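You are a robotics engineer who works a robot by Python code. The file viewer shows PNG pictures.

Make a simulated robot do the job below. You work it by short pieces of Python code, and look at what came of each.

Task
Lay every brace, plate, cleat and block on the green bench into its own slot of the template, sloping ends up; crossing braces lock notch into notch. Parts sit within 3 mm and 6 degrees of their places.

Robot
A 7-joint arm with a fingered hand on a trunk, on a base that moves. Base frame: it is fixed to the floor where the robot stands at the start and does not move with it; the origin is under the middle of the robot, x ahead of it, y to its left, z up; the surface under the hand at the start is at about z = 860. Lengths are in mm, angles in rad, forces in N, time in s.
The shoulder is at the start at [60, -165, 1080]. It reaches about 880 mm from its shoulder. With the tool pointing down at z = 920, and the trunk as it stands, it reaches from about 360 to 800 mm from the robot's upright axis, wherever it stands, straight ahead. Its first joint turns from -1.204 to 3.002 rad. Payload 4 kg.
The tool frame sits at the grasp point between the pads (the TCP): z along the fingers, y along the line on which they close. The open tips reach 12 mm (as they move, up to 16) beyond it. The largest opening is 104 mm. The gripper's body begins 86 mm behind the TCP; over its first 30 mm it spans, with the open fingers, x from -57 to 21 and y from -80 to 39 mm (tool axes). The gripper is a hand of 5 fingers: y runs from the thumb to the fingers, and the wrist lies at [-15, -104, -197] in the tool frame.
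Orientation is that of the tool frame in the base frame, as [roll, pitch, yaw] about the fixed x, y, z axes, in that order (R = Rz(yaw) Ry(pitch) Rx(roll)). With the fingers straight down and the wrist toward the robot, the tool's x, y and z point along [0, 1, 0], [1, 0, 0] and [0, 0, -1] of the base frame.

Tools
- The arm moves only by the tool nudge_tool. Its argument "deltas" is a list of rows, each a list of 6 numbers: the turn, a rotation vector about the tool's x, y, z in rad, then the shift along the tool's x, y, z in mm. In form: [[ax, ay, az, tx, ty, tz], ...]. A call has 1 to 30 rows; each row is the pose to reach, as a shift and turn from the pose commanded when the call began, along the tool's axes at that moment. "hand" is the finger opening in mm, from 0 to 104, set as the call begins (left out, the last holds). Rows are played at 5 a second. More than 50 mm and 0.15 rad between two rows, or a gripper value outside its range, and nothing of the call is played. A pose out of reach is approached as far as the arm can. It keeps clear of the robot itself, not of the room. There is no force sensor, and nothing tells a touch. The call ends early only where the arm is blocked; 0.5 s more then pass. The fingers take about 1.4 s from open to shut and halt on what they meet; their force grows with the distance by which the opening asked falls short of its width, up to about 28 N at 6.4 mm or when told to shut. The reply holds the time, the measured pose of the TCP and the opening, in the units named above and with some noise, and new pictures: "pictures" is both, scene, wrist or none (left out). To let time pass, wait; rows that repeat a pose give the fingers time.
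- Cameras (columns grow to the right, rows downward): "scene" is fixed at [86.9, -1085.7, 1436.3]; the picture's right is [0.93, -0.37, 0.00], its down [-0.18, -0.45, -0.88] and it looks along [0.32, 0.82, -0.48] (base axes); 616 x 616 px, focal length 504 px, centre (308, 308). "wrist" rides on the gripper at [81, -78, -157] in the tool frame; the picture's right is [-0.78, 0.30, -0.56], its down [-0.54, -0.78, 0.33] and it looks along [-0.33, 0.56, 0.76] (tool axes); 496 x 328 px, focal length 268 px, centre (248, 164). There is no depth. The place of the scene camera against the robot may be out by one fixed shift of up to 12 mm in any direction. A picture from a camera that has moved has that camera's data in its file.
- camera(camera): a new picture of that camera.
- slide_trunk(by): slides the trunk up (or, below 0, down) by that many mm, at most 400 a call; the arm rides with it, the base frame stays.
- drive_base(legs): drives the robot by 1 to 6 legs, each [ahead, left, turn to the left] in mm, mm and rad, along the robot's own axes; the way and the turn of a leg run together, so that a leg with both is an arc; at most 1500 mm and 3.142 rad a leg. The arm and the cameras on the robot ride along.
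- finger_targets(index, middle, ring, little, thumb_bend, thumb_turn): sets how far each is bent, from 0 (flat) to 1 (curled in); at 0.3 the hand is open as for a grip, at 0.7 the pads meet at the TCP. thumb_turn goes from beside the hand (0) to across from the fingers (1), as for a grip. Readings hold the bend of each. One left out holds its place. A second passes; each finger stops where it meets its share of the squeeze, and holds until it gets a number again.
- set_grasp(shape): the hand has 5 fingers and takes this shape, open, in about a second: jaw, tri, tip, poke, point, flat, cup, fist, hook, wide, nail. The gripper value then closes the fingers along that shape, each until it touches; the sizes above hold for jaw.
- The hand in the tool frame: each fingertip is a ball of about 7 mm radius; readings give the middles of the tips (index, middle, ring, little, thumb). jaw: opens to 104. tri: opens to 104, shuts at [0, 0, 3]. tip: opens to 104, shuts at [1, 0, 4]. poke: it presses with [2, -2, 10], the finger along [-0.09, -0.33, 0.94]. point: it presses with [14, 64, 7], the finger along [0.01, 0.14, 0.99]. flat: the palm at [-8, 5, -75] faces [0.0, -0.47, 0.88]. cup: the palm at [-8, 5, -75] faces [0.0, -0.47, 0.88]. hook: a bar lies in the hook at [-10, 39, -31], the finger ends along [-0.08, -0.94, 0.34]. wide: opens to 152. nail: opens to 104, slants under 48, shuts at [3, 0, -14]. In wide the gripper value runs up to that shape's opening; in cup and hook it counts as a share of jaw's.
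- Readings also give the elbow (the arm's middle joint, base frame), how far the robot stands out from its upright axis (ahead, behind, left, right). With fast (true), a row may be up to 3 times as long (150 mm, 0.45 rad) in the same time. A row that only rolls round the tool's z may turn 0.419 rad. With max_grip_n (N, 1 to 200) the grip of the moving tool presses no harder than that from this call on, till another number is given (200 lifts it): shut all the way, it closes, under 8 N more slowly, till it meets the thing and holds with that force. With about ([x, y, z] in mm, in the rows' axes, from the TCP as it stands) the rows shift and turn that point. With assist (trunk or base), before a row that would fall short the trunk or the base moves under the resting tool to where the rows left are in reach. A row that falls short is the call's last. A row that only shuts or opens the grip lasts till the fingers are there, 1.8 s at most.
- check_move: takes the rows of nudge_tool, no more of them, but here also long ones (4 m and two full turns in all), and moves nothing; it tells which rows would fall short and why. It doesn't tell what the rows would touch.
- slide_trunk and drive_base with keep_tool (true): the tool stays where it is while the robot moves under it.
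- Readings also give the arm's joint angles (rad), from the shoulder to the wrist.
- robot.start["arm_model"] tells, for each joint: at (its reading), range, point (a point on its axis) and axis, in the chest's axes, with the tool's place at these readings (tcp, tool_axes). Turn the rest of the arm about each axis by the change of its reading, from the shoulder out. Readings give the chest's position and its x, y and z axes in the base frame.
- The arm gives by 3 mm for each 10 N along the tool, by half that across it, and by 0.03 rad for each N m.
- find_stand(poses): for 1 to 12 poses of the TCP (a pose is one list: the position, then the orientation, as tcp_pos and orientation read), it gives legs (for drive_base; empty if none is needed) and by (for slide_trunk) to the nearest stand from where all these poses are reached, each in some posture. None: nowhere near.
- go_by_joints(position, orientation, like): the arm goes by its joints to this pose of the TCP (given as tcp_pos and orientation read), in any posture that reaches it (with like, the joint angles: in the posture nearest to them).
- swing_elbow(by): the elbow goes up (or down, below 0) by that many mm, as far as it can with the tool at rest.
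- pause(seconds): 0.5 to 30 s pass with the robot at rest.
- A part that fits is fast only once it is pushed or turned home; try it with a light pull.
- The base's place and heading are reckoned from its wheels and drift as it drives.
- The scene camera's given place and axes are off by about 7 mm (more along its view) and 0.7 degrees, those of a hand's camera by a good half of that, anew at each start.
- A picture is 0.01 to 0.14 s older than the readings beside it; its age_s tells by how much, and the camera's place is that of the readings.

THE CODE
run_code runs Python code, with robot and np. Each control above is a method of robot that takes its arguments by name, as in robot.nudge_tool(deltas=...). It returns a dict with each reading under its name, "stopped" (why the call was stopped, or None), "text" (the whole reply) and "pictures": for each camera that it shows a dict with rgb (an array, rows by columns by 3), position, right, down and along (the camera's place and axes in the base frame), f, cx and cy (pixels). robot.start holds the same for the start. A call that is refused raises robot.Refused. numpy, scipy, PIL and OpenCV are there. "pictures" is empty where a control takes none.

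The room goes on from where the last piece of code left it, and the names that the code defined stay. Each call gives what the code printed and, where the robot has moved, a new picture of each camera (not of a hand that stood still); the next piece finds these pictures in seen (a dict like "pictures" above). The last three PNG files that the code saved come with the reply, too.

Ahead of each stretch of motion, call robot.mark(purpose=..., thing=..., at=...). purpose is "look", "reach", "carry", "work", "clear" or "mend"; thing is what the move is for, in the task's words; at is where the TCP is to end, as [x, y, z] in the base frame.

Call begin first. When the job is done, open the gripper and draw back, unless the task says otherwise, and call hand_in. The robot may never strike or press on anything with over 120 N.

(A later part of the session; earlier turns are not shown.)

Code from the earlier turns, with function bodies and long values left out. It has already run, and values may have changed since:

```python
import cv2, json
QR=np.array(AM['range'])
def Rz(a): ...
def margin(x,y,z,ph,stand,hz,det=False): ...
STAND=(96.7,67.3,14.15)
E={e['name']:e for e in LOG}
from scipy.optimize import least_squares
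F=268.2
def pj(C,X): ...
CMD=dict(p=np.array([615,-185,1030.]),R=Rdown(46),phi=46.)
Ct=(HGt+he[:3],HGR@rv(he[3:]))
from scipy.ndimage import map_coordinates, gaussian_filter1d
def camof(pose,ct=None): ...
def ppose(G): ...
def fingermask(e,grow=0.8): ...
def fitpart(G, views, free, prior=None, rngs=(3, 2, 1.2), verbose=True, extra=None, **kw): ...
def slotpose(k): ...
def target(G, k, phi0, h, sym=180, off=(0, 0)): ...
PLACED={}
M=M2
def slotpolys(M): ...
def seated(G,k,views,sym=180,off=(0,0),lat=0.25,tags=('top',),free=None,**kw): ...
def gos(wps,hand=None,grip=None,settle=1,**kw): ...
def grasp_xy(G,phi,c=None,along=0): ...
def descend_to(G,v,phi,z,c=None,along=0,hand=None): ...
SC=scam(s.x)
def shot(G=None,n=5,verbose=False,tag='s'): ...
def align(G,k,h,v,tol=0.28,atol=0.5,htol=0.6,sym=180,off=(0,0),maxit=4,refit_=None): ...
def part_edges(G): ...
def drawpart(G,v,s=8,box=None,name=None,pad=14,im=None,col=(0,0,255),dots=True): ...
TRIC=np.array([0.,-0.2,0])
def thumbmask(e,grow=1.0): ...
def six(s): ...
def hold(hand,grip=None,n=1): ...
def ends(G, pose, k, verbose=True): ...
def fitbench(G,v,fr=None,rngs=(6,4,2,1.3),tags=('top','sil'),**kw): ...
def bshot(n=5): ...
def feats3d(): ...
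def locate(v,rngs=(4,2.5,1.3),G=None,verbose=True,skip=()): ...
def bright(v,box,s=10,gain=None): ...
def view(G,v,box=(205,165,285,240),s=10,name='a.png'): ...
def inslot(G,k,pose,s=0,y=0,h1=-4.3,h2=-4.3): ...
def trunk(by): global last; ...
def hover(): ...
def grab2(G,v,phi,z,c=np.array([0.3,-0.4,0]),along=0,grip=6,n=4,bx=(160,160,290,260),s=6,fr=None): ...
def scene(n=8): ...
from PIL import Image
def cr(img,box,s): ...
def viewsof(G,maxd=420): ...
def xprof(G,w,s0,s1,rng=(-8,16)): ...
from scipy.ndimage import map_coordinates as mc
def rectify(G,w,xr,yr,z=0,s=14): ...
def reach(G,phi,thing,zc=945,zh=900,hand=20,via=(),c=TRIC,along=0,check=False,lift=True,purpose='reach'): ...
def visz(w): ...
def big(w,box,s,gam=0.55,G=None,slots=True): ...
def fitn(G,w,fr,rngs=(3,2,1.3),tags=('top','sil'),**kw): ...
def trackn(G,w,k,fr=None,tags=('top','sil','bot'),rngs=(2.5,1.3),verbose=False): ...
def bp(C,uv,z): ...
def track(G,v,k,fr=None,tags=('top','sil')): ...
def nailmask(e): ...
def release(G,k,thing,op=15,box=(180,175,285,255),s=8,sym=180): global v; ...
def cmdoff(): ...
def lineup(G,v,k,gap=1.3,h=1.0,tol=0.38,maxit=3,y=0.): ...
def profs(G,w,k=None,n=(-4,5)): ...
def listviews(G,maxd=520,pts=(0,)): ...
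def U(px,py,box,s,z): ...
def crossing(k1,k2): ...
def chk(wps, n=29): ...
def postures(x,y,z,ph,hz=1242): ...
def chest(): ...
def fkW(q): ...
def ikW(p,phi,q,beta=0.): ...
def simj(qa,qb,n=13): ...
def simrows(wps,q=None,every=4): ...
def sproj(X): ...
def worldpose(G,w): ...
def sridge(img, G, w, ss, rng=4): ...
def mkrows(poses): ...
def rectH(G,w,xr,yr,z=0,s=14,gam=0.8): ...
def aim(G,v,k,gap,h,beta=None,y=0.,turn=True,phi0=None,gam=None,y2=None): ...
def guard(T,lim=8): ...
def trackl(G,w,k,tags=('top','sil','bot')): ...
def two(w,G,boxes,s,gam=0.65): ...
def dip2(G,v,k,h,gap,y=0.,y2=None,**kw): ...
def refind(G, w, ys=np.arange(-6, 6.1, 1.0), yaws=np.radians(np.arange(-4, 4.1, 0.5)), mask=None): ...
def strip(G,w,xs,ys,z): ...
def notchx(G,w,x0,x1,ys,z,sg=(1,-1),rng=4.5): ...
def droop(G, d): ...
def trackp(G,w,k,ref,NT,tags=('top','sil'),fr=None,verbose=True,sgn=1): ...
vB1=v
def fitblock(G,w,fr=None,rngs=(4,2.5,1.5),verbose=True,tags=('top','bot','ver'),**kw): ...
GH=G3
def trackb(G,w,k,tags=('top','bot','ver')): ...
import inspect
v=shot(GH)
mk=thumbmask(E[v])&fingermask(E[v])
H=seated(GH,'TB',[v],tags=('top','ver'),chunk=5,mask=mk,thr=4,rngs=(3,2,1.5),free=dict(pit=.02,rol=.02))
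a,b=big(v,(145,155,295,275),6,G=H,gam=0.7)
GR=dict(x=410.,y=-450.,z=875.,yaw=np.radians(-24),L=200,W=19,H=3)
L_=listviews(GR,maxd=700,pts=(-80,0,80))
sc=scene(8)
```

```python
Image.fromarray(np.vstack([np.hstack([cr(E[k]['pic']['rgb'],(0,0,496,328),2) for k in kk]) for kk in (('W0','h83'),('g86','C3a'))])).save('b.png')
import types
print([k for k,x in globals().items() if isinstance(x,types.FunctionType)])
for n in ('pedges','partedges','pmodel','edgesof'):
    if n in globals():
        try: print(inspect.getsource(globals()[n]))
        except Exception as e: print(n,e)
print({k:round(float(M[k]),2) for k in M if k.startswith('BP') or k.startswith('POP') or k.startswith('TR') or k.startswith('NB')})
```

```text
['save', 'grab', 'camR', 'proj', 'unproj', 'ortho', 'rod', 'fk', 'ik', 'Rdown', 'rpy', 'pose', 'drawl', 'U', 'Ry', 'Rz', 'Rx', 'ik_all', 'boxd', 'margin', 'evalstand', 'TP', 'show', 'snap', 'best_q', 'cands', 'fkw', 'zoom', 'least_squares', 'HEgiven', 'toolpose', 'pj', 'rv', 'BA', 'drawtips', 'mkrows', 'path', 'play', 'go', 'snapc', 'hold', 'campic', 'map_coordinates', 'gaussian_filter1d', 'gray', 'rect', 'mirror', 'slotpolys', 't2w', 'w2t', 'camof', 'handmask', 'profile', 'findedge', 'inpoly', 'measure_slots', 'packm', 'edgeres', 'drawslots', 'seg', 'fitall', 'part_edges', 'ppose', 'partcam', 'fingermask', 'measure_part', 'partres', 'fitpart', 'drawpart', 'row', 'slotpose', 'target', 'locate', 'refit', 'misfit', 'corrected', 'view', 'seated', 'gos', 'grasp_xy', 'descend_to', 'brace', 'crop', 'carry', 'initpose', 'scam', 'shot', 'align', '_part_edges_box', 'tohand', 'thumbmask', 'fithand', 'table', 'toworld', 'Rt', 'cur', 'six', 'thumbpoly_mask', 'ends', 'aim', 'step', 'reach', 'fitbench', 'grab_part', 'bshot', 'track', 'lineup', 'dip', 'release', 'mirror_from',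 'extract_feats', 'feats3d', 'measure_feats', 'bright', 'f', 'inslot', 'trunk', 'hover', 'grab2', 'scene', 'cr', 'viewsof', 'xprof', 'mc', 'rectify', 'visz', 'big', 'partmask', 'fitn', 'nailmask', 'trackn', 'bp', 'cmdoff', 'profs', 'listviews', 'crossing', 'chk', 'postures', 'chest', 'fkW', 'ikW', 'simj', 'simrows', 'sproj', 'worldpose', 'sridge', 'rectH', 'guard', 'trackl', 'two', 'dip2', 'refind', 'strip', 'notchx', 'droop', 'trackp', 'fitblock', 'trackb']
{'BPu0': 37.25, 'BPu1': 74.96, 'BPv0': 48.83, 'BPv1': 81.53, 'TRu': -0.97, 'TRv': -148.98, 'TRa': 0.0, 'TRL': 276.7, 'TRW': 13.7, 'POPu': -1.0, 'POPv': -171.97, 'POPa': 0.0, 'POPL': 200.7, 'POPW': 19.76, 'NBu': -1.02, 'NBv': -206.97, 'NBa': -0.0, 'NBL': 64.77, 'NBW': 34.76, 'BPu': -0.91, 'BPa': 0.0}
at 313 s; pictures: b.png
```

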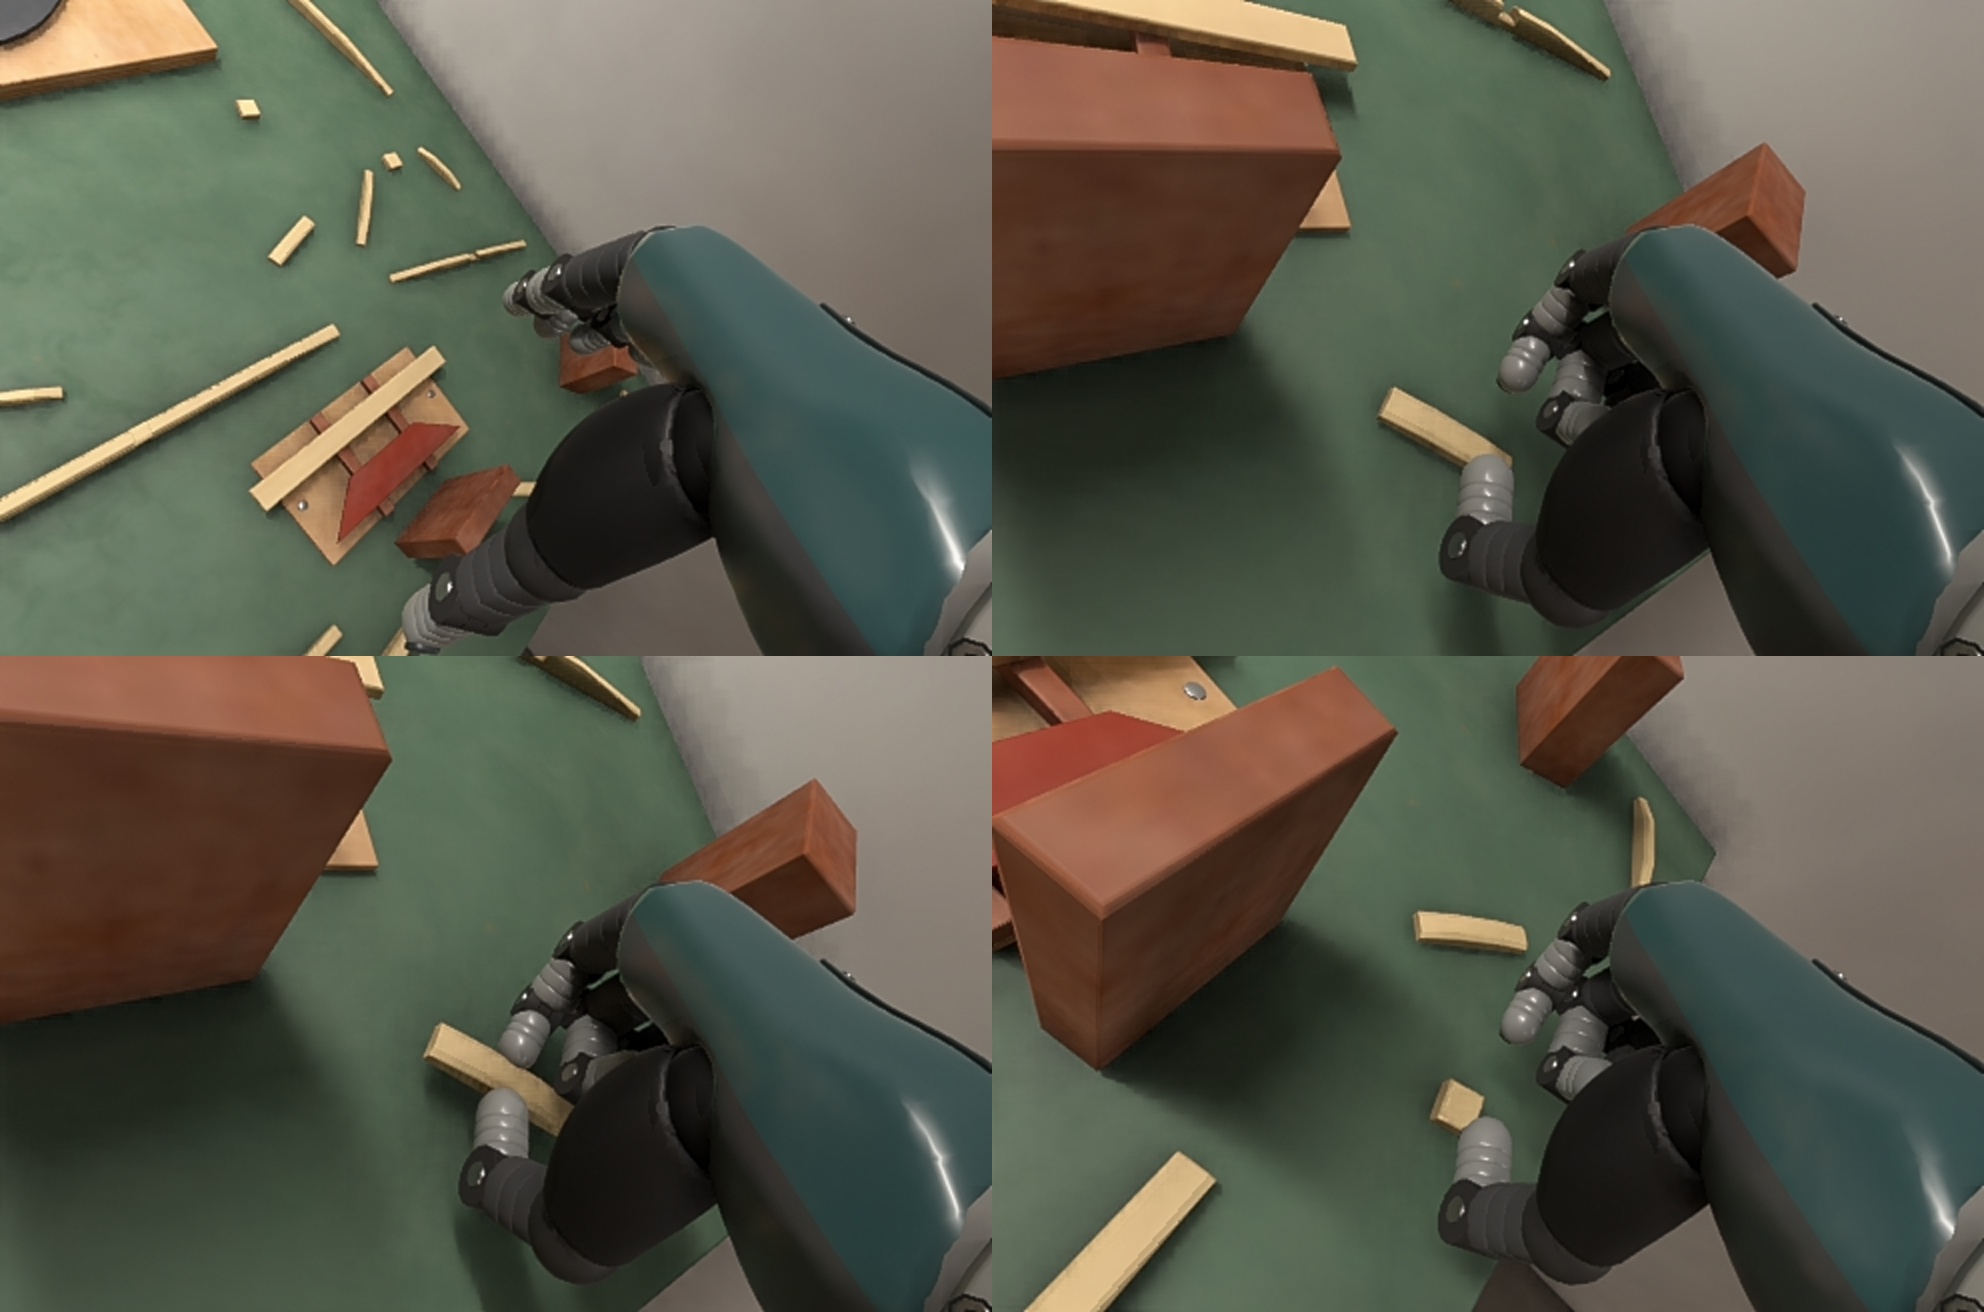

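```python
import dis
GBP=dict(kind='trap',a0=36.6,a1=73.8,W=32.,H=3.,x=396.,y=-470.,z=880.,yaw=np.radians(-24+180),L=147.6)
for e in part_edges(GBP): print([np.round(x,1) if isinstance(x,np.ndarray) else x for x in e])
def tri2(obs):
    A=np.zeros((3,3)); b=np.zeros(3)
    for w,uv in obs:
        if w=='sc':
            o=SC['position']; d=SC['along']+SC['right']*(uv[0]-SC['cx'])/SC['f']+SC['down']*(uv[1]-SC['cy'])/SC['f']
        else:
            C=camof(E[w]['pose']); o=C[0]; d=C[1]@np.array([(uv[0]-248)/F,(uv[1]-164)/F,1])
        d=d/np.linalg.norm(d); P=np.eye(3)-np.outer(d,d); A+=P; b+=P@o
    return np.linalg.solve(A,b)
ims=[cr(E['W0']['pic']['rgb'],(115,160,245,290),7),cr(E['h113']['pic']['rgb'],(125,95,300,225),7)]
Image.fromarray(np.hstack(ims)).save('a.png')
```

```text
[array([-36.6, -16. ,   3. ]), array([ 36.6, -16. ,   3. ]), array([ 0., -1.,  0.]), array([0., 0., 1.]), 'top']
[array([-36.6, -16. ,   0. ]), array([ 36.6, -16. ,   0. ]), array([ 0., -1.,  0.]), array([ 0.,  0., -1.]), 'bot']
[array([-36.6, -16. ,   0. ]), array([-36.6, -16. ,   3. ]), array([ 0., -1.,  0.]), array([-0.7, -0.8,  0. ]), 'ver']
[array([ 36.6, -16. ,   3. ]), array([73.8, 16. ,  3. ]), array([ 0.7, -0.8,  0. ]), array([0., 0., 1.]), 'top']
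[array([ 36.6, -16. ,   0. ]), array([73.8, 16. ,  0. ]), array([ 0.7, -0.8,  0. ]), array([ 0.,  0., -1.]), 'bot']
[array([ 36.6, -16. ,   0. ]), array([ 36.6, -16. ,   3. ]), array([ 0.7, -0.8,  0. ]), array([ 0., -1.,  0.]), 'ver']
[array([73.8, 16. ,  3. ]), array([-73.8,  16. ,   3. ]), array([0., 1., 0.]), array([0., 0., 1.]), 'top']
[array([73.8, 16. ,  0. ]), array([-73.8,  16. ,   0. ]), array([0., 1., 0.]), array([ 0.,  0., -1.]), 'bot']
[array([73.8, 16. ,  0. ]), array([73.8, 16. ,  3. ]), array([0., 1., 0.]), array([ 0.7, -0.8,  0. ]), 'ver']
[array([-73.8,  16. ,   3. ]), array([-36.6, -16. ,   3. ]), array([-0.7, -0.8,  0. ]), array([0., 0., 1.]), 'top']
[array([-73.8,  16. ,   0. ]), array([-36.6, -16. ,   0. ]), array([-0.7, -0.8,  0. ]), array([ 0.,  0., -1.]), 'bot']
[array([-73.8,  16. ,   0. ]), array([-73.8,  16. ,   3. ]), array([-0.7, -0.8,  0. ]), array([0., 1., 0.]), 'ver']
at 313 s; pictures: none, as the robot has not moved
```

```python
GPOP=dict(L=200.,W=19.,H=3.,x=424.,y=-422.,z=880.,yaw=np.radians(-24))
def ov(w,box,s,Gs,gam=1.0):
    im=cr(E[w]['pic']['rgb'],box,s); im=(255*(im/255.)**gam).astype(np.uint8)
    for G in Gs: im=drawpart(G,w,s,box,None,im=im,dots=False)
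    return im
Image.fromarray(np.hstack([ov('W0',(115,160,245,290),7,[GBP,GPOP]),ov('h113',(125,95,300,225),7,[GBP,GPOP])])).save('c.png')
```

```text
at 313 s; pictures: none, as the robot has not moved
```

```python
Image.fromarray(ov('W0',(115,160,245,290),7,[GBP,GPOP])).save('a.png'); Image.fromarray(ov('h113',(125,95,300,225),7,[GBP,GPOP])).save('b.png')
```

```text
at 313 s; pictures: a.png, b.png
```

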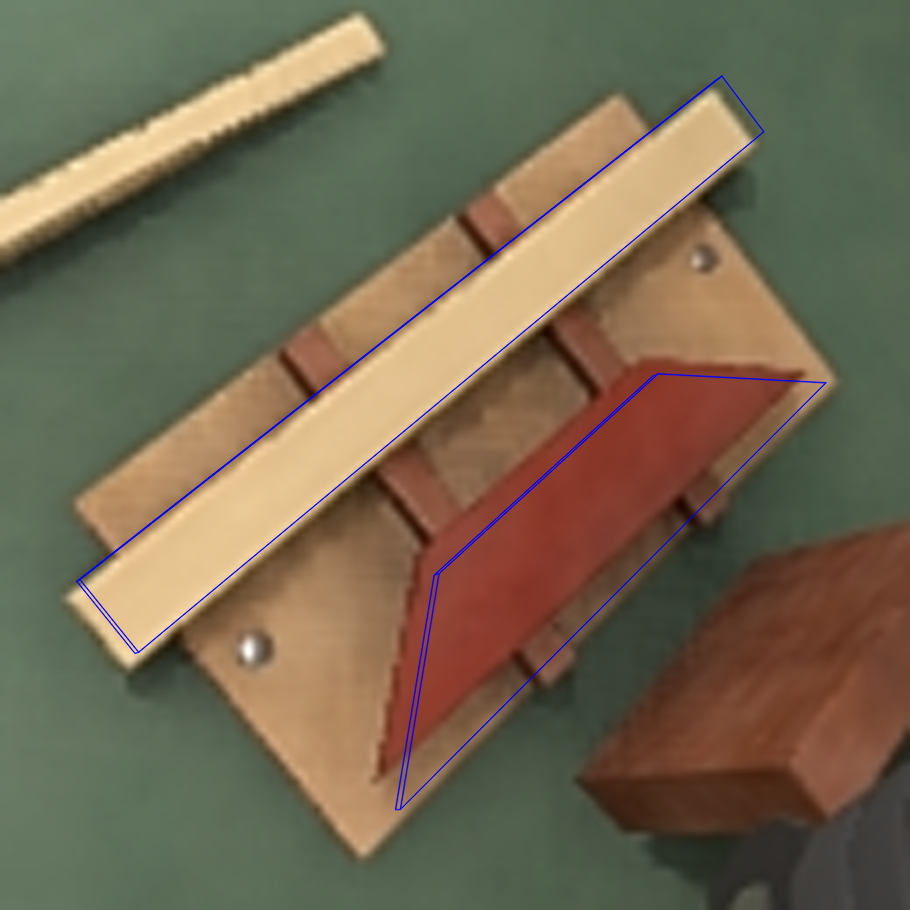

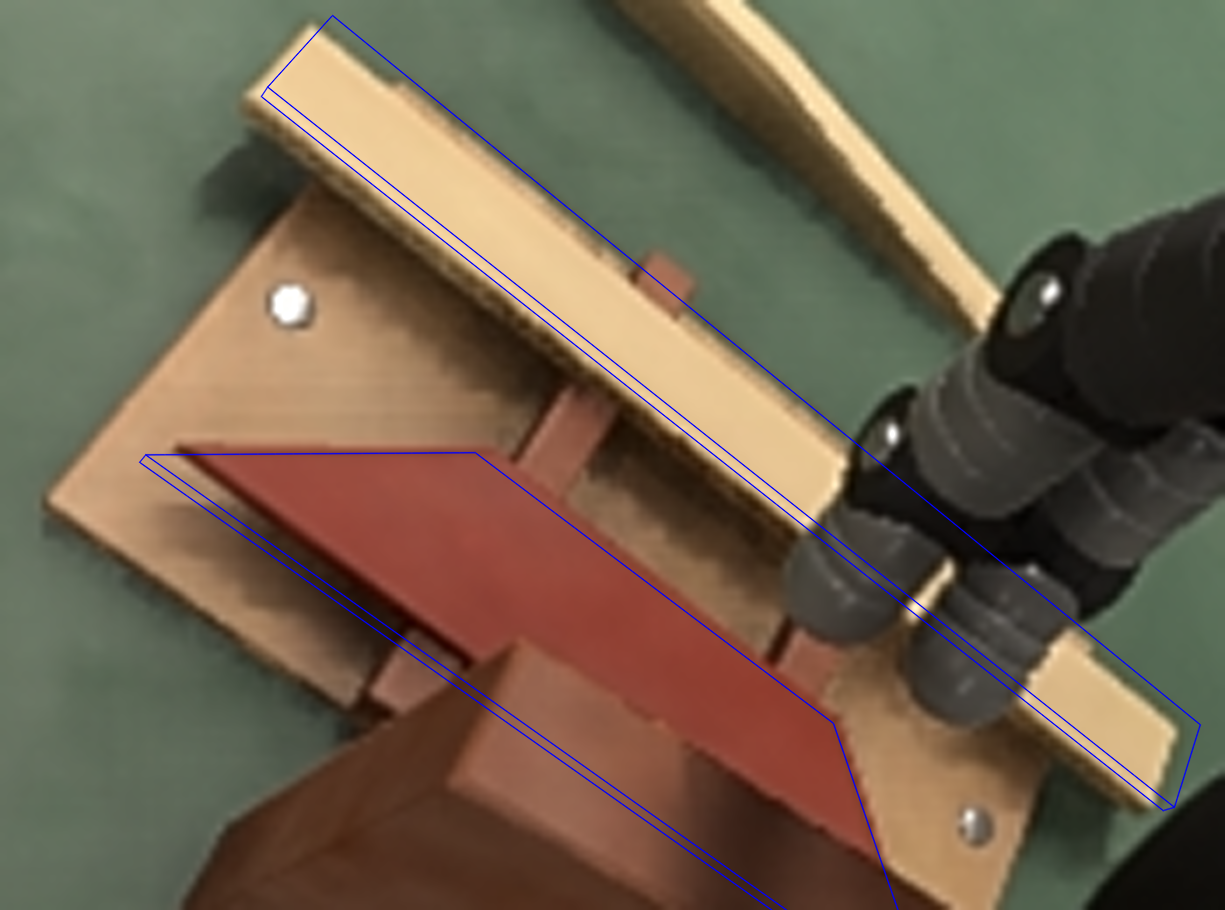

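```python
def W0_(x,y): return ('W0',(115+x/7,160+y/7))
def H_(x,y): return ('h113',(125+x/7,95+y/7))
def S_(x,y): return ('sc',(280+x/12,365+y/12))
P={'bpLtip':[W0_(378,783),H_(175,446),S_(277,482)],'bpLs':[W0_(420,545),H_(488,447),S_(535,347)],'bpRs':[W0_(645,358),H_(840,716),S_(1047,372)],'bpRtip':[W0_(808,372),S_(1303,524)],
'popLf':[W0_(65,598),H_(311,23),S_(142,157)],'popLn':[W0_(128,668),H_(243,97),S_(130,238)],'popRf':[W0_(711,88),H_(1177,733),S_(1438,197)],'popRn':[W0_(758,143),H_(1157,795),S_(1455,272)],
'baseLn':[W0_(362,860),H_(46,497),S_(203,607)],'screwL':[W0_(254,648),H_(290,304),S_(288,383)],'screwR':[W0_(703,258),H_(976,825),S_(1285,412)],
'railLn_l':[W0_(548,686),H_(371,692),S_(565,568)],'railLf_l':[W0_(287,347),H_(658,251),S_(578,148)],'railLf_r':[W0_(316,322),H_(696,283),S_(633,150)],'railRf_l':[W0_(465,210),S_(938,157)],'railRn_r':[W0_(730,505),S_(1030,582)],'railRn_l':[W0_(708,524),S_(960,579)]}
Ruv=Rz(np.radians(-24))
for k,o in P.items():
    X=tri2(o); X2=tri2([q for q in o if q[0]!='sc']) if len(o)==3 else X
    print(k,np.round(X,1),np.round(X2,1),'uv',np.round(Ruv.T@(X-[410,-450,0]),1),np.round(Ruv.T@(X2-[410,-450,0]),1))
```

```text
bpLtip [ 326.7 -449.6  876.4] [ 326.4 -449.5  877.1] uv [-76.3 -33.6 876.4] [-76.6 -33.6 877.1]
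bpLs [ 374.  -435.5  876.3] [ 374.2 -435.5  876.1] uv [-38.8  -1.4 876.3] [-38.6  -1.3 876.1]
bpRs [ 441.5 -467.4  876.1] [ 439.9 -467.1  878.6] uv [ 35.9  -3.1 876.1] [ 34.2  -3.4 878.6]
bpRtip [ 460.5 -512.   875.7] [ 460.5 -512.   875.7] uv [ 71.4 -36.1 875.7] [ 71.4 -36.1 875.7]
popLf [ 333.9 -372.5  878.6] [ 333.7 -372.5  878.9] uv [-101.    39.8  878.6] [-101.2   39.8  878.9]
popLn [ 326.1 -390.4  878.2] [ 326.2 -390.4  878.7] uv [-100.9   20.4  878.2] [-100.8   20.4  878.7]
popRf [ 517.3 -454.4  877.8] [ 517.8 -454.5  877.6] uv [ 99.8  39.6 877.8] [100.3  39.8 877.6]
popRn [ 509.3 -471.1  879.7] [ 506.4 -470.4  884.4] uv [ 99.3  21.1 879.7] [ 96.3  20.6 884.4]
baseLn [ 313.  -457.1  863.8] [ 312.9 -457.   865.5] uv [-85.8 -45.9 863.8] [-85.8 -45.9 865.5]
screwL [ 342.4 -414.9  863.8] [ 342.3 -414.9  864.4] uv [-76.1   4.6 863.8] [-76.1   4.6 864.4]
screwR [ 479.3 -476.2  864. ] [ 479.2 -476.2  864.5] uv [ 73.9   4.2 864. ] [ 73.9   4.2 864.5]
railLn_l [ 360.4 -478.4  873.1] [ 360.3 -478.3  874.4] uv [-33.7 -46.1 873.1] [-33.9 -46.  874.4]
railLf_l [ 401.5 -388.   873.2] [ 401.2 -388.   874.3] uv [-33.   53.2 873.2] [-33.2  53.  874.3]
railLf_r [ 409.8 -391.2  872.7] [ 409.7 -391.2  873.5] uv [-24.1  53.6 872.7] [-24.2  53.6 873.5]
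railRf_l [ 453.  -410.5  872.1] [ 453.  -410.5  872.1] uv [ 23.2  53.6 872.1] [ 23.2  53.6 872.1]
railRn_r [ 419.6 -505.9  872.8] [ 419.6 -505.9  872.8] uv [ 31.5 -47.1 872.8] [ 31.5 -47.1 872.8]
railRn_l [ 411.5 -501.7  873. ] [ 411.5 -501.7  873. ] uv [ 22.4 -46.6 873. ] [ 22.4 -46.6 873. ]
at 313 s; pictures: none, as the robot has not moved
```

```python
c=Ruv@np.array([-2.0,-18.5,0])+[410,-450,0]; GBP.update(x=c[0],y=c[1],z=873.4,yaw=np.radians(-25+180),H=3.)
c=Ruv@np.array([-0.7,30.2,0])+[410,-450,0]; GPOP.update(x=c[0],y=c[1],z=873.4,H=5.)
def mkv(w):
    m=thumbmask(E[w])&fingermask(E[w]); return m
fitpart(GPOP,['W0','h113'],dict(x=3,y=3,yaw=.03,z=1,H=2,W=1,L=1),rngs=(2,1.3),chunk=5,thr=6)
fitpart(GBP,['W0','h113'],dict(x=3,y=3,yaw=.03,z=1,H=1,W=1,a0=1,a1=1),rngs=(2,1.3),chunk=5,thr=6)
Image.fromarray(ov('h113',(125,95,300,225),7,[GBP,GPOP])).save('b.png')
im=np.full((1100,1000,3),255,np.uint8)
for k,Pp in slotpolys(M).items():
    q=np.round(np.c_[500+Pp[:,0]*2,560-Pp[:,1]*2]).astype(np.int32); cv2.polylines(im,[q],True,(0,140,0) if k in PLACED else (255,0,0),1); cv2.putText(im,k,tuple(map(int,q.mean(0))),0,0.5,(0,0,0),1)
Image.fromarray(im).save('a.png')
hz=chest()[0][2]-1080; print(chest()[0],STAND)
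```

```text
n 101 med 0.06 out 12 | x 421.47(0.23) y -422.45(0.11) yaw -23.98(0.05)deg z 874.66(0.19) H 5.33(0.19) W 18.61(0.08) L 198.81(0.48)
n 34 med 0.03 out 1 | x 399.24(0.82) y -464.67(0.38) yaw 155.14(0.30)deg z 873.97(0.75) H 3.57(0.75) W 31.53(0.38) a0 37.12(0.81) a1 73.49(0.82)
[  98.9   73.  1244.7] (96.7, 67.3, 14.15)
at 313 s; pictures: b.png, a.png
```

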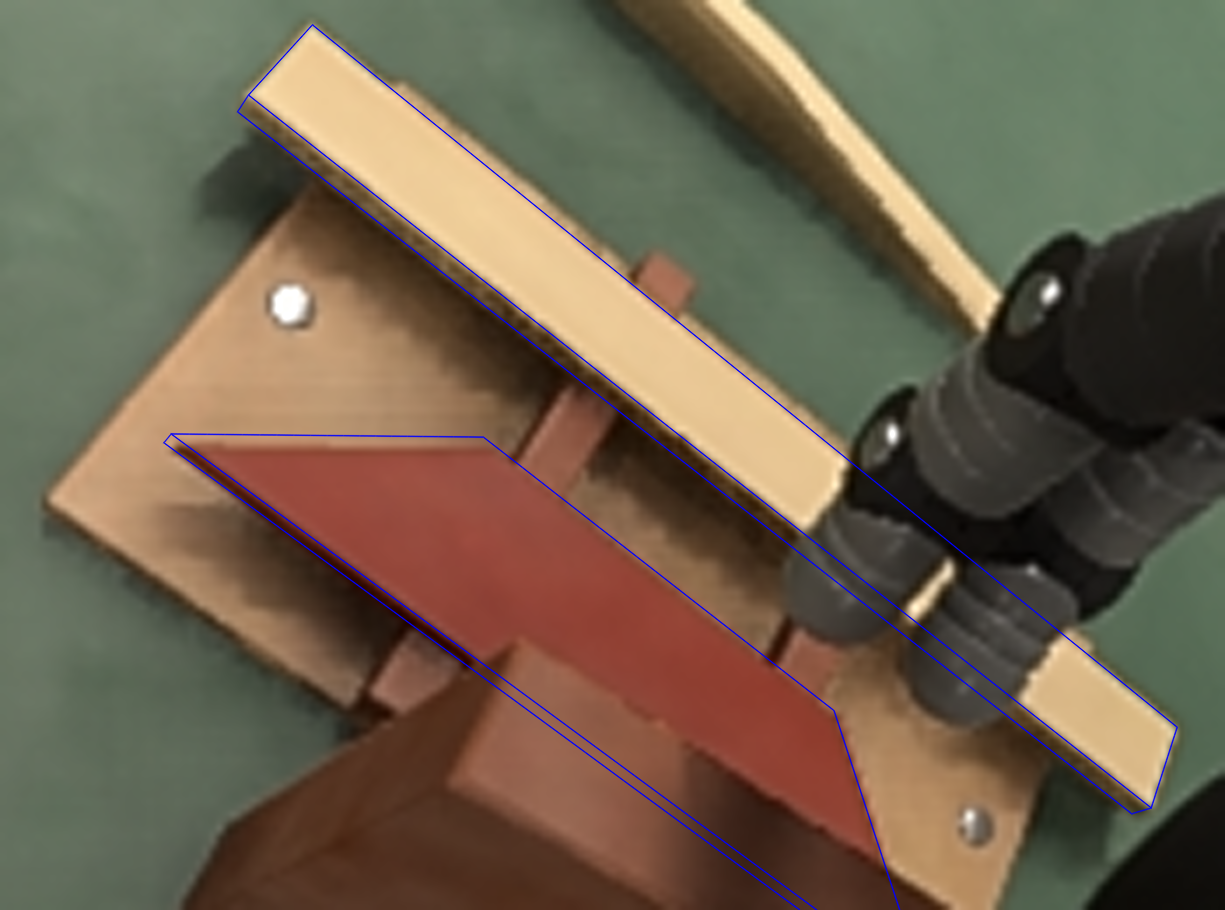

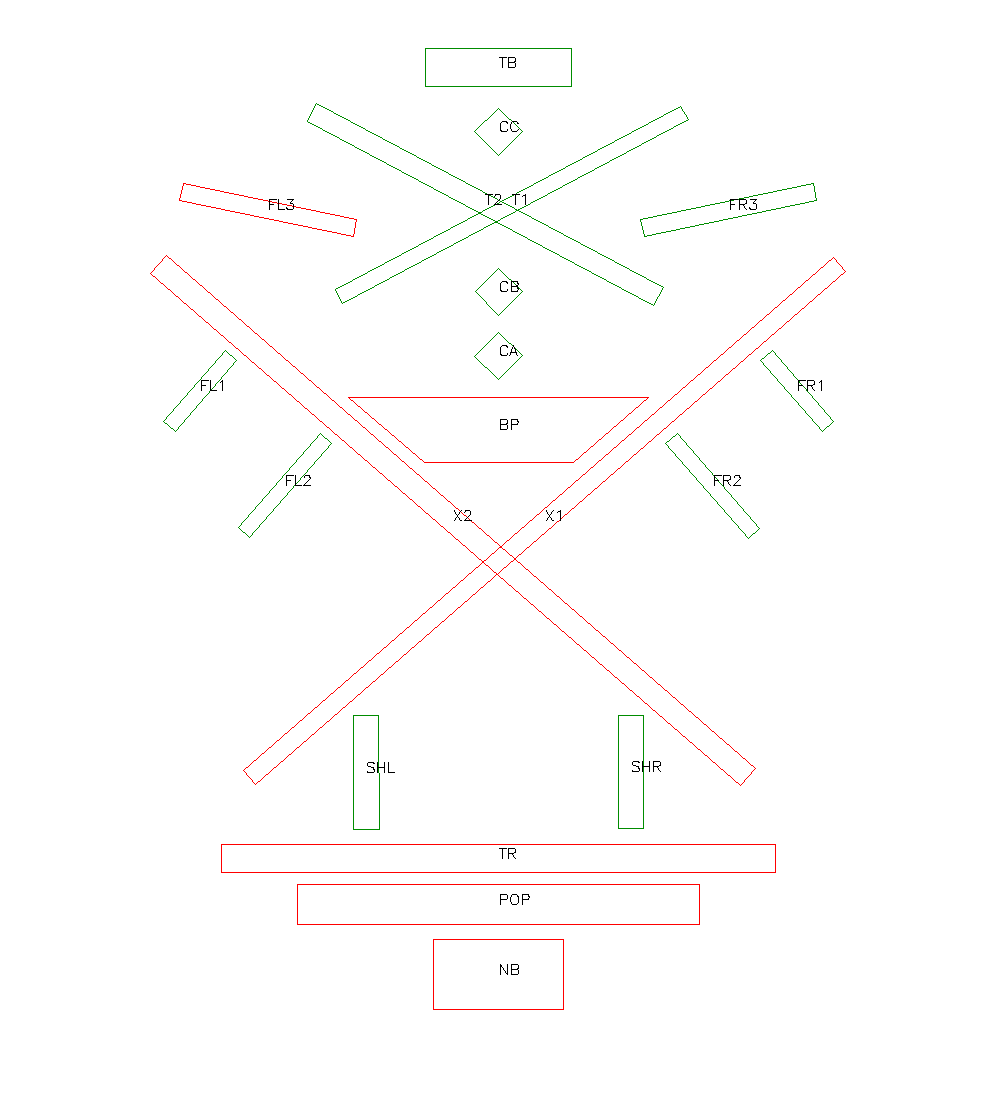

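```python
c=Ruv@np.array([-2.0,-18.5,0])+[410,-450,0]; GBP.update(x=c[0],y=c[1],z=873.6,yaw=np.radians(-25+180),H=3.,a0=36.9,a1=74.,W=32.,dark=True)
fitpart(GBP,['W0','h113'],dict(x=3,y=3,yaw=.03,z=1,H=1),rngs=(2,1.3),chunk=5,thr=6)
Image.fromarray(ov('h113',(125,95,300,225),7,[GBP])).save('b.png')
print({k:(PLACED[k]['H'],round(PLACED[k]['z']+PLACED[k]['H']-M['zt'],1)) for k in PLACED if isinstance(PLACED[k],dict) and 'H' in PLACED[k]})
hz=chest()[0][2]-1080
for ph in(-115,65): print(ph,margin(GBP['x'],GBP['y'],880,ph,STAND,hz,True))
wp=[(660,410,1015,66),(560,100,1000,20),(430,-330,950,-85),(GBP['x'],GBP['y'],935,-115),(GBP['x'],GBP['y'],900,-115)]
simrows(wp); chk(wp)
```

```text
n 70 med 0.09 out 5 | x 401.71(0.18) y -466.07(0.13) yaw 154.22(0.11)deg z 873.69(0.72) H 3.09(0.72)
{'CA': (6.293956137027603, np.float64(1.8)), 'CB': (6.3, np.float64(1.2)), 'CC': (6.3, np.float64(2.1)), 'FR2': (9.225739932895058, np.float64(5.4)), 'FR1': (10.7, np.float64(5.2)), 'FL1': (10.7, np.float64(6.0)), 'FL2': (10.7, np.float64(6.3)), 'FR3': (12.29, np.float64(9.1)), 'SHR': (8.73265281188095, np.float64(5.5)), 'SHL': (8.73, np.float64(5.1)), 'T1': (11.7, np.float64(8.5)), 'T2': (12.215438699184869, np.float64(8.6)), 'TB': (99.2560231460453, np.float64(92.9))}
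-115 -1
65 -1
[661. 410. 985.  66.] [ 1.37  0.08 -1.43  1.13  1.24 -0.95  0.15] [ 522.    7. 1180.] 
[ 635.  332. 1011.   54.] [ 1.41  0.33 -1.46  1.56  1.07 -1.07  0.59] [ 533.  -77. 1194.] 
[ 605.  239. 1007.   41.] [ 1.38  0.58 -1.47  1.93  0.9  -1.22  0.96] [ 519. -161. 1190.] 
[ 574.  145. 1002.   27.] [ 1.34  0.81 -1.46  2.21  0.8  -1.37  1.22] [ 488. -236. 1190.] 
[549.  64. 996.  11.] [ 1.29  1.01 -1.46  2.4   0.73 -1.5   1.45] [ 448. -292. 1192.] 
[534.  16. 990.  -1.] [ 1.25  1.12 -1.47  2.46  0.69 -1.59  1.61] [ 421. -319. 1195.] FAIL
would fall short: row 13, 14, 15, 16, 17, 18, 19, 20, 21, 22, 23, 24, 25, 26, 27, 28 (row 13: joint 4 at its end (1 is at the shoulder); short by 17.0 mm and 0.052 rad; another posture of the arm reaches the last pose; with assist the robot looks for a place from which the rows are in reach) [524. -20. 986.  -9.   0.   0.]
at 313 s; pictures: scene, wrist, b.png
```

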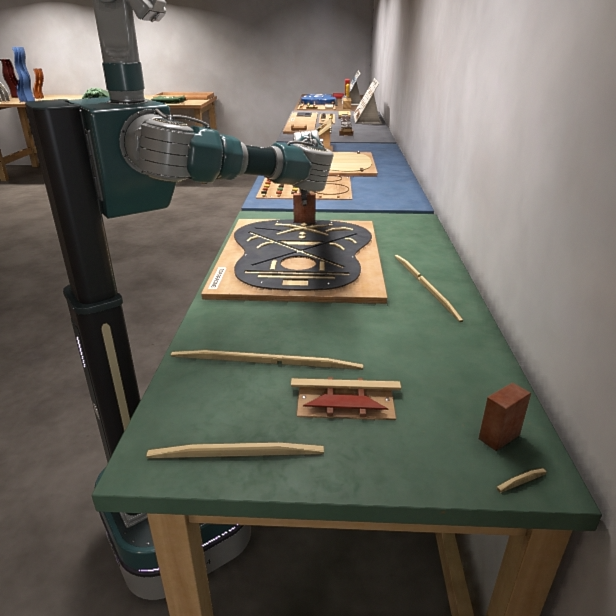

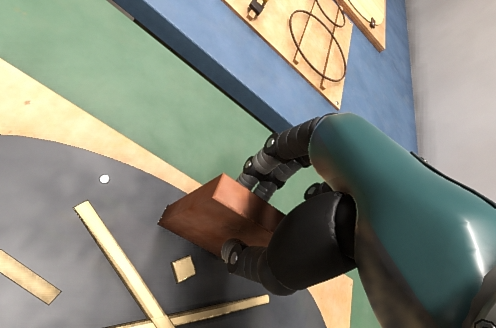

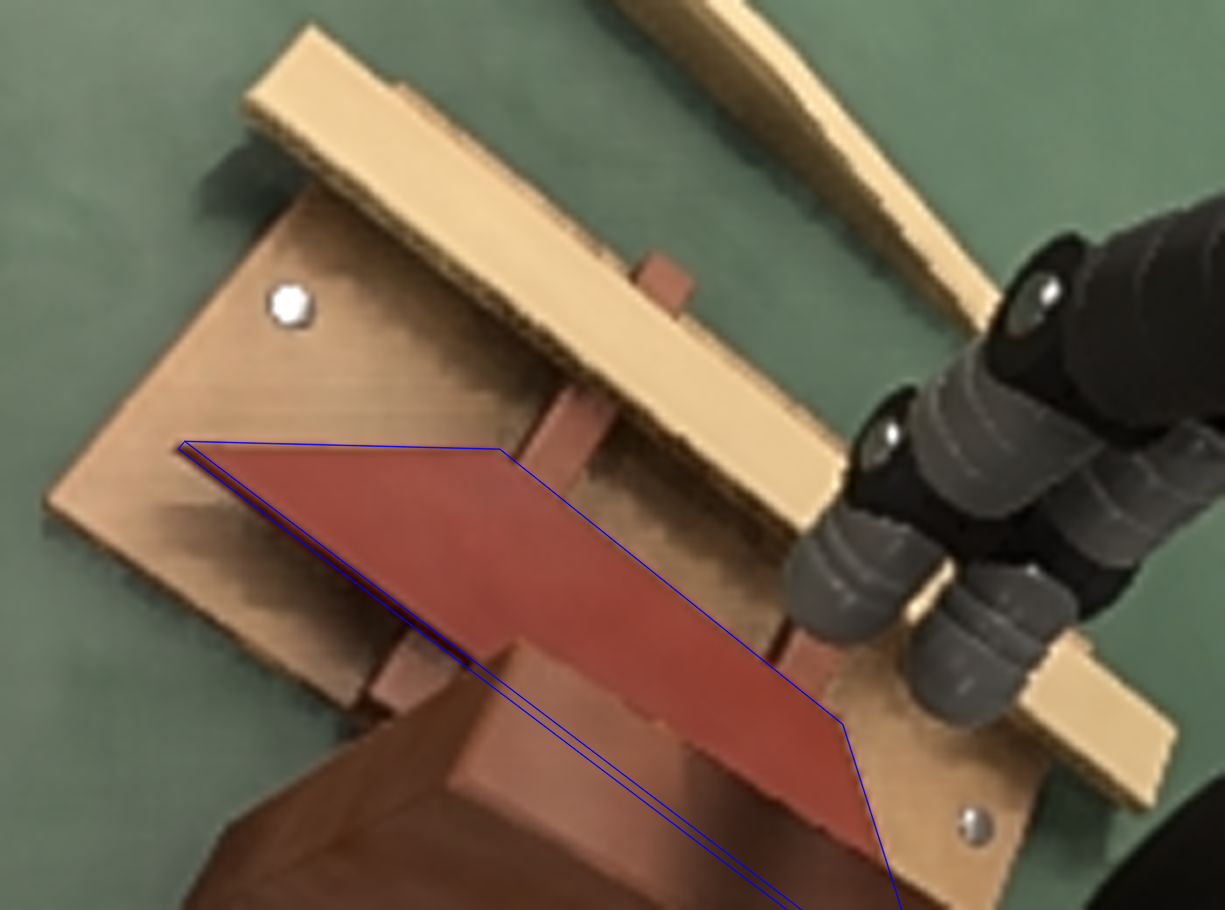

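```python
hz=chest()[0][2]
for ph in(-115,65): print(ph,margin(GBP['x'],GBP['y'],880,ph,STAND,hz,True))
print(np.round(QR,2).T)
wp=[(661,410,1015,66),(660,150,1000,25),(600,-200,970,-50),(GBP['x']+30,GBP['y']+40,935,-108),(GBP['x'],GBP['y'],925,-115),(GBP['x'],GBP['y'],900,-115)]
simrows(wp); chk(wp)
```

```text
-115 (np.float64(0.5716064704569657), array([ 1.33554833,  0.17017647,  1.96572491,  1.91919966, -1.28828283, -0.68624122,  0.11126546]), array([ 380.7253398 , -236.77495011,  -84.35804703]))
65 (np.float64(0.31961306419656466), array([-0.77480972,  0.84369006,  1.0728623 ,  1.29855573,  1.69110267, -1.68751694, -1.71809856]), array([ -82.39679552, -426.6942568 , -158.29251433]))
[[-1.15 -0.4  -2.57  0.03 -2.86 -2.01 -3.  ]
 [ 2.97  2.57  2.57  2.51  2.86  2.01  3.  ]]
[662. 410. 985.  66.] [ 1.37  0.08 -1.43  1.13  1.24 -0.95  0.15] [ 522.    7. 1180.] 
[ 661.  326. 1010.   53.] [ 1.41  0.33 -1.45  1.49  1.09 -1.05  0.55] [ 533.  -77. 1194.] 
[ 660.  226. 1004.   37.] [ 1.38  0.58 -1.45  1.77  0.94 -1.16  0.87] [ 519. -162. 1192.] 
[657. 132. 998.  21.] [ 1.35  0.8  -1.45  1.96  0.84 -1.28  1.11] [ 491. -231. 1192.] 
[644.  57. 992.   5.] [ 1.31  0.96 -1.44  2.1   0.77 -1.4   1.34] [ 460. -277. 1193.] 
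[631. -18. 986. -11.] [ 1.27  1.11 -1.44  2.18  0.74 -1.5   1.54] [ 425. -316. 1199.] 
[618. -92. 979. -27.] [ 1.24  1.26 -1.43  2.22  0.74 -1.56  1.71] [ 386. -349. 1208.] 
[ 606. -167.  973.  -43.] [ 1.2   1.4  -1.43  2.21  0.76 -1.59  1.85] [ 347. -373. 1221.] 
[ 574. -235.  965.  -59.] [ 1.17  1.54 -1.45  2.21  0.8  -1.61  2.01] [ 306. -391. 1237.] 
[ 528. -297.  955.  -75.] [ 1.13  1.69 -1.49  2.21  0.85 -1.61  2.18] [ 260. -403. 1257.] 
[ 481. -360.  945.  -91.] [ 1.11  1.83 -1.55  2.17  0.91 -1.57  2.32] [ 219. -407. 1277.] 
[ 434. -423.  935. -107.] [ 1.1   1.94 -1.62  2.06  1.   -1.51  2.4 ] [ 186. -406. 1292.] 
[ 402. -466.  900. -115.] [ 1.08  1.95 -1.75  1.94  1.01 -1.38  2.46] [ 182. -405. 1294.] 
every row is in reach
at 313 s; pictures: scene, wrist
```

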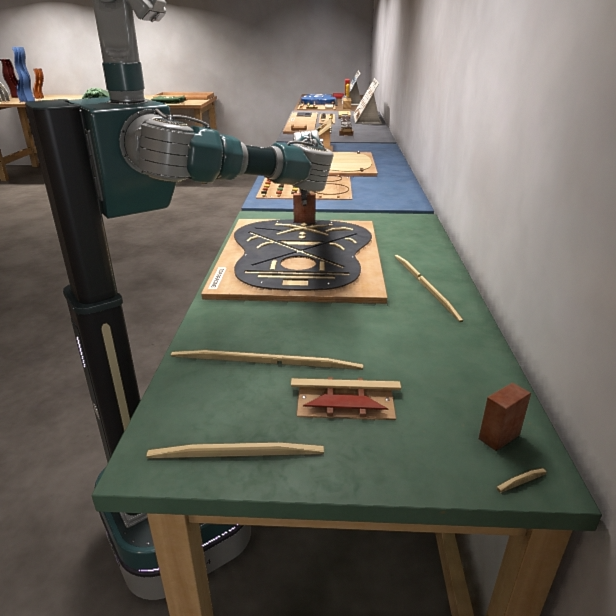

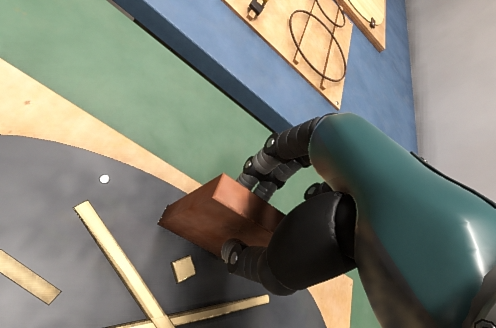

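```python
phi=np.degrees(GBP['yaw'])-270; gx,gy=grasp_xy(GBP,phi,TRIC); print(TRIC,phi,gx,gy)
p=CMD['p']
robot.mark(purpose='reach',thing='bridge plate',at=[float(gx),float(gy),880.])
wp=[(p[0],p[1],1040,66,0,0),(660,150,1010,25),(600,-200,970,-50),(gx+30,gy+40,935,-108),(gx,gy,922,phi),(gx,gy,897,phi)]
gos(wp,hand=41,blend=38,vmax=48,acc=16,vstart=8)
vBP=hover()
fitpart(GBP,[vBP],dict(x=3,y=3,yaw=.03),rngs=(4,2,1.3),chunk=5,thr=6,mask=mkv(vBP))
Image.fromarray(ov(vBP,(100,80,380,300),5,[GBP,GPOP])).save('b.png')
```

```text
[ 0.  -0.2  0. ] -115.77648107770574 401.62539793277915 -466.25197754099986
t 320.0 tcp [ 401.9 -466.4  895.2] phi -115.61 z-ax [ 0.003  0.001 -1.   ] open 39.6 stopped None
  q [1.143, 1.943, -1.787, 1.957, 1.0, -1.421, 2.482] elbow [175.4, -412.4, 1284.0] chest [96.9, 67.4, 1244.2]
offset [-1.5  0.8 -1.7]
n 45 med 0.10 out 6 | x 401.67(0.12) y -466.59(0.12) yaw 155.11(0.11)deg
at 320 s; pictures: scene, wrist, b.png
```

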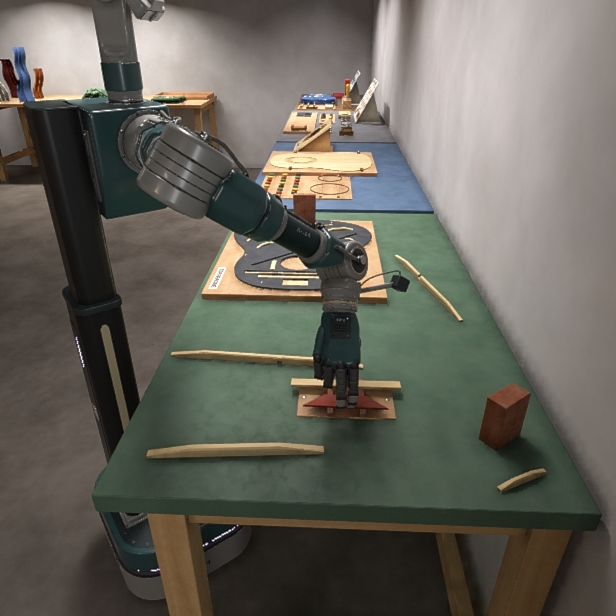

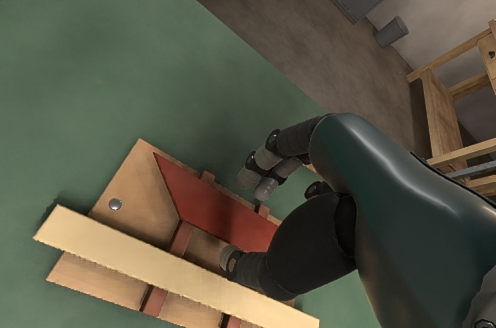

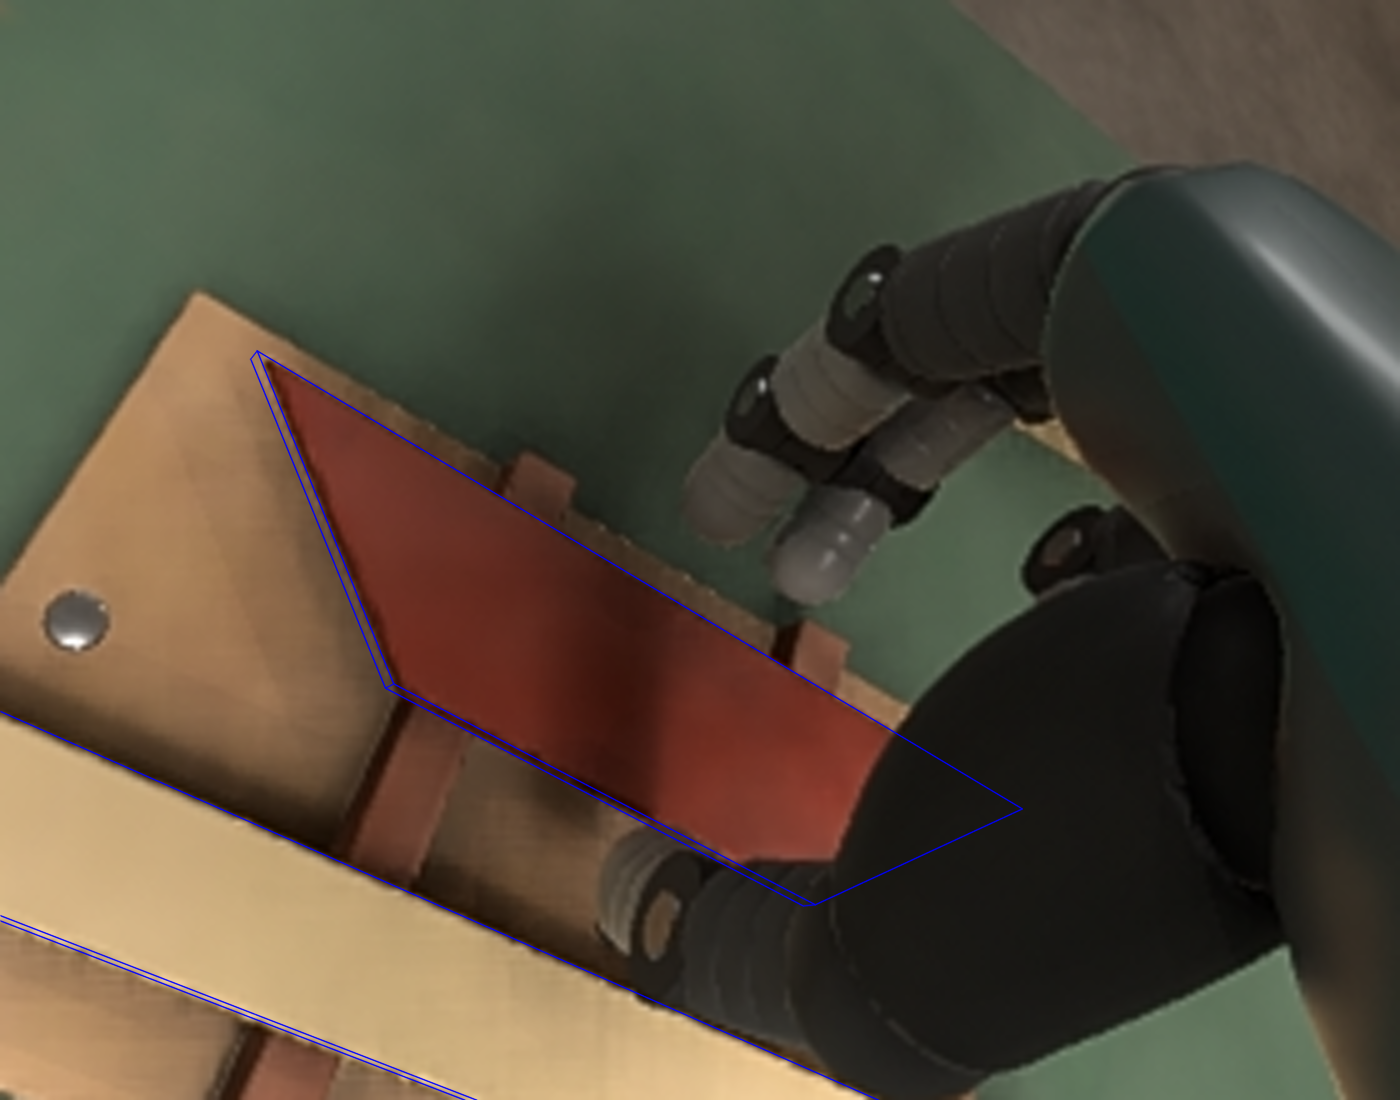

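```python
def viewcam(G,w):
    # camera in the frame in which G's pose is given
    return Ct if G.get('hand') else camof(E[w]['pose'])
def darkedges(G,w,rng,mask,chunk=5,ch=1,thr=3):
    C=viewcam(G,w); p,R=ppose(G); img=E[w]['pic']['rgb'][...,ch].astype(float); out=[]
    co=R.T@(C[0]-p); Ed=part_edges(G)
    for i,(a,b,n1,n2,tag) in enumerate(Ed):
        if tag not in('top','bot'): continue
        facing=(co-a)@n1>0
        if (tag=='bot')!=facing: continue
        ua,ub=pj(C,p+R@a),pj(C,p+R@b); Lp=np.linalg.norm(ub-ua); nn=max(1,int((Lp-5)/chunk))
        for t in (2.5+(np.arange(nn)+0.5)*(Lp-5)/nn)/Lp:
            X=a+(b-a)*t; u=pj(C,p+R@X); d=(ub-ua)/Lp; nr=np.array([-d[1],d[0]]); nr*=np.sign(nr@(pj(C,p+R@(X+n1))-u))
            ss=np.arange(-rng-2,rng+2.01,0.25); pts=u+ss[:,None,None]*nr+np.linspace(-chunk/2,chunk/2,7)[None,:,None]*d-0.5
            ii=np.round(pts).astype(int)
            if ii.min()<0 or ii[...,0].max()>495 or ii[...,1].max()>327 or not mask[ii[...,1],ii[...,0]].all(): continue
            pr=mc(img,[pts[...,1],pts[...,0]],order=1).mean(1); g=gaussian_filter1d(pr,2,order=1)*4; ok=np.abs(ss)<=rng; j=np.argmax(np.where(ok,g,-1e9))
            if g[j]<thr or not(g[j]>=g[j-1] and g[j]>=g[j+1]): continue
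            dj=0.5*(g[j-1]-g[j+1])/(g[j-1]-2*g[j]+g[j+1]); out.append((i,t,u+nr*(ss[j]+dj*0.25),nr))
    return out
def fitdark(G,ws,fr,rngs=(4,2.5,1.5),masks=None,verbose=True,**kw):
    ks=list(fr); x0=np.array([G.get(k,0.) for k in ks],float); sd=np.array([fr[k] for k in ks],float); x=x0.copy()
    mk={w:(masks[w] if masks else mkv(w)) for w in ws}
    for rng in rngs:
        ms={w:darkedges(G,w,rng,mk[w],**kw) for w in ws}
        def res(x):
            G.update(zip(ks,x)); p,R=ppose(G); Ed=part_edges(G); o=[]
            for w in ws:
                C=viewcam(G,w); o+=[(pj(C,p+R@(Ed[i][0]+(Ed[i][1]-Ed[i][0])*t))-u)@nr/0.2 for i,t,u,nr in ms[w]]
            return np.r_[o,(x-x0)/sd]
        s=least_squares(res,x,loss='soft_l1',x_scale=sd); x=s.x; r=res(x)[:-len(ks)]*0.2
    cov=np.sqrt(np.diag(np.linalg.inv(s.jac.T@s.jac)))
    if verbose: print('n',len(r),'med %.2f'%np.median(np.abs(r)),'sides',np.bincount([m[0]//3 for w in ws for m in ms[w]],minlength=4),' '.join('%s %.2f(%.2f)'%((k,np.degrees(a),np.degrees(b)) if k in('yaw','pit','rol') else (k,a,b)) for k,a,b in zip(ks,x,cov)))
    return ms
G=dict(GBP); fitdark(G,[vBP],dict(x=3,y=3,yaw=.03))
G=dict(GBP); fitdark(G,[vBP],dict(x=3,y=3,yaw=.03,z=3,a0=2))
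G=dict(GBP); fitdark(G,['W0'],dict(x=3,y=3,yaw=.03,W=2,a0=2,a1=2))
G=dict(GBP); fitdark(G,['W0',vBP],dict(x=3,y=3,yaw=.03,z=3,W=2,a0=2,a1=2))
G=dict(GPOP); fitpart(G,[vBP],dict(x=3,y=3,yaw=.03,z=3),rngs=(3,2,1.3),chunk=5,thr=6,mask=mkv(vBP))
G=dict(GPOP); fitpart(G,['W0','h113',vBP],dict(x=3,y=3,yaw=.03,z=3,W=1,L=1,H=1),rngs=(3,2,1.3),chunk=5,thr=6)
fitdark(GBP,[vBP],dict(x=3,y=3,yaw=.03))
Image.fromarray(ov(vBP,(130,130,310,280),8,[GBP,GPOP],0.8)).save('b.png')
```

```text
n 38 med 0.07 sides [ 8  0 17 13] x 399.78(0.09) y -465.90(0.06) yaw 155.21(0.08)
n 38 med 0.05 sides [ 8  0 17 13] x 399.81(0.20) y -465.65(0.16) yaw 155.27(0.09) z 874.29(0.40) a0 37.15(0.26)
n 30 med 0.16 sides [ 7  5 15  3] x 399.63(0.31) y -466.38(0.17) yaw 155.25(0.23) W 33.09(0.25) a0 36.88(0.48) a1 74.93(0.48)
n 70 med 0.08 sides [16  5 33 16] x 399.48(0.15) y -466.38(0.16) yaw 155.32(0.08) z 872.53(0.44) W 32.44(0.10) a0 36.68(0.22) a1 73.96(0.17)
n 79 med 0.13 out 0 | x 421.61(0.04) y -421.78(0.05) yaw -23.96(0.03)deg z 876.42(0.27)
n 178 med 0.16 out 16 | x 421.62(0.06) y -422.17(0.03) yaw -23.89(0.02)deg z 874.56(0.19) W 18.82(0.03) L 198.87(0.13) H 5.24(0.20)
n 38 med 0.07 sides [ 8  0 17 13] x 399.78(0.09) y -465.90(0.06) yaw 155.21(0.08)
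at 320 s; pictures: b.png
```

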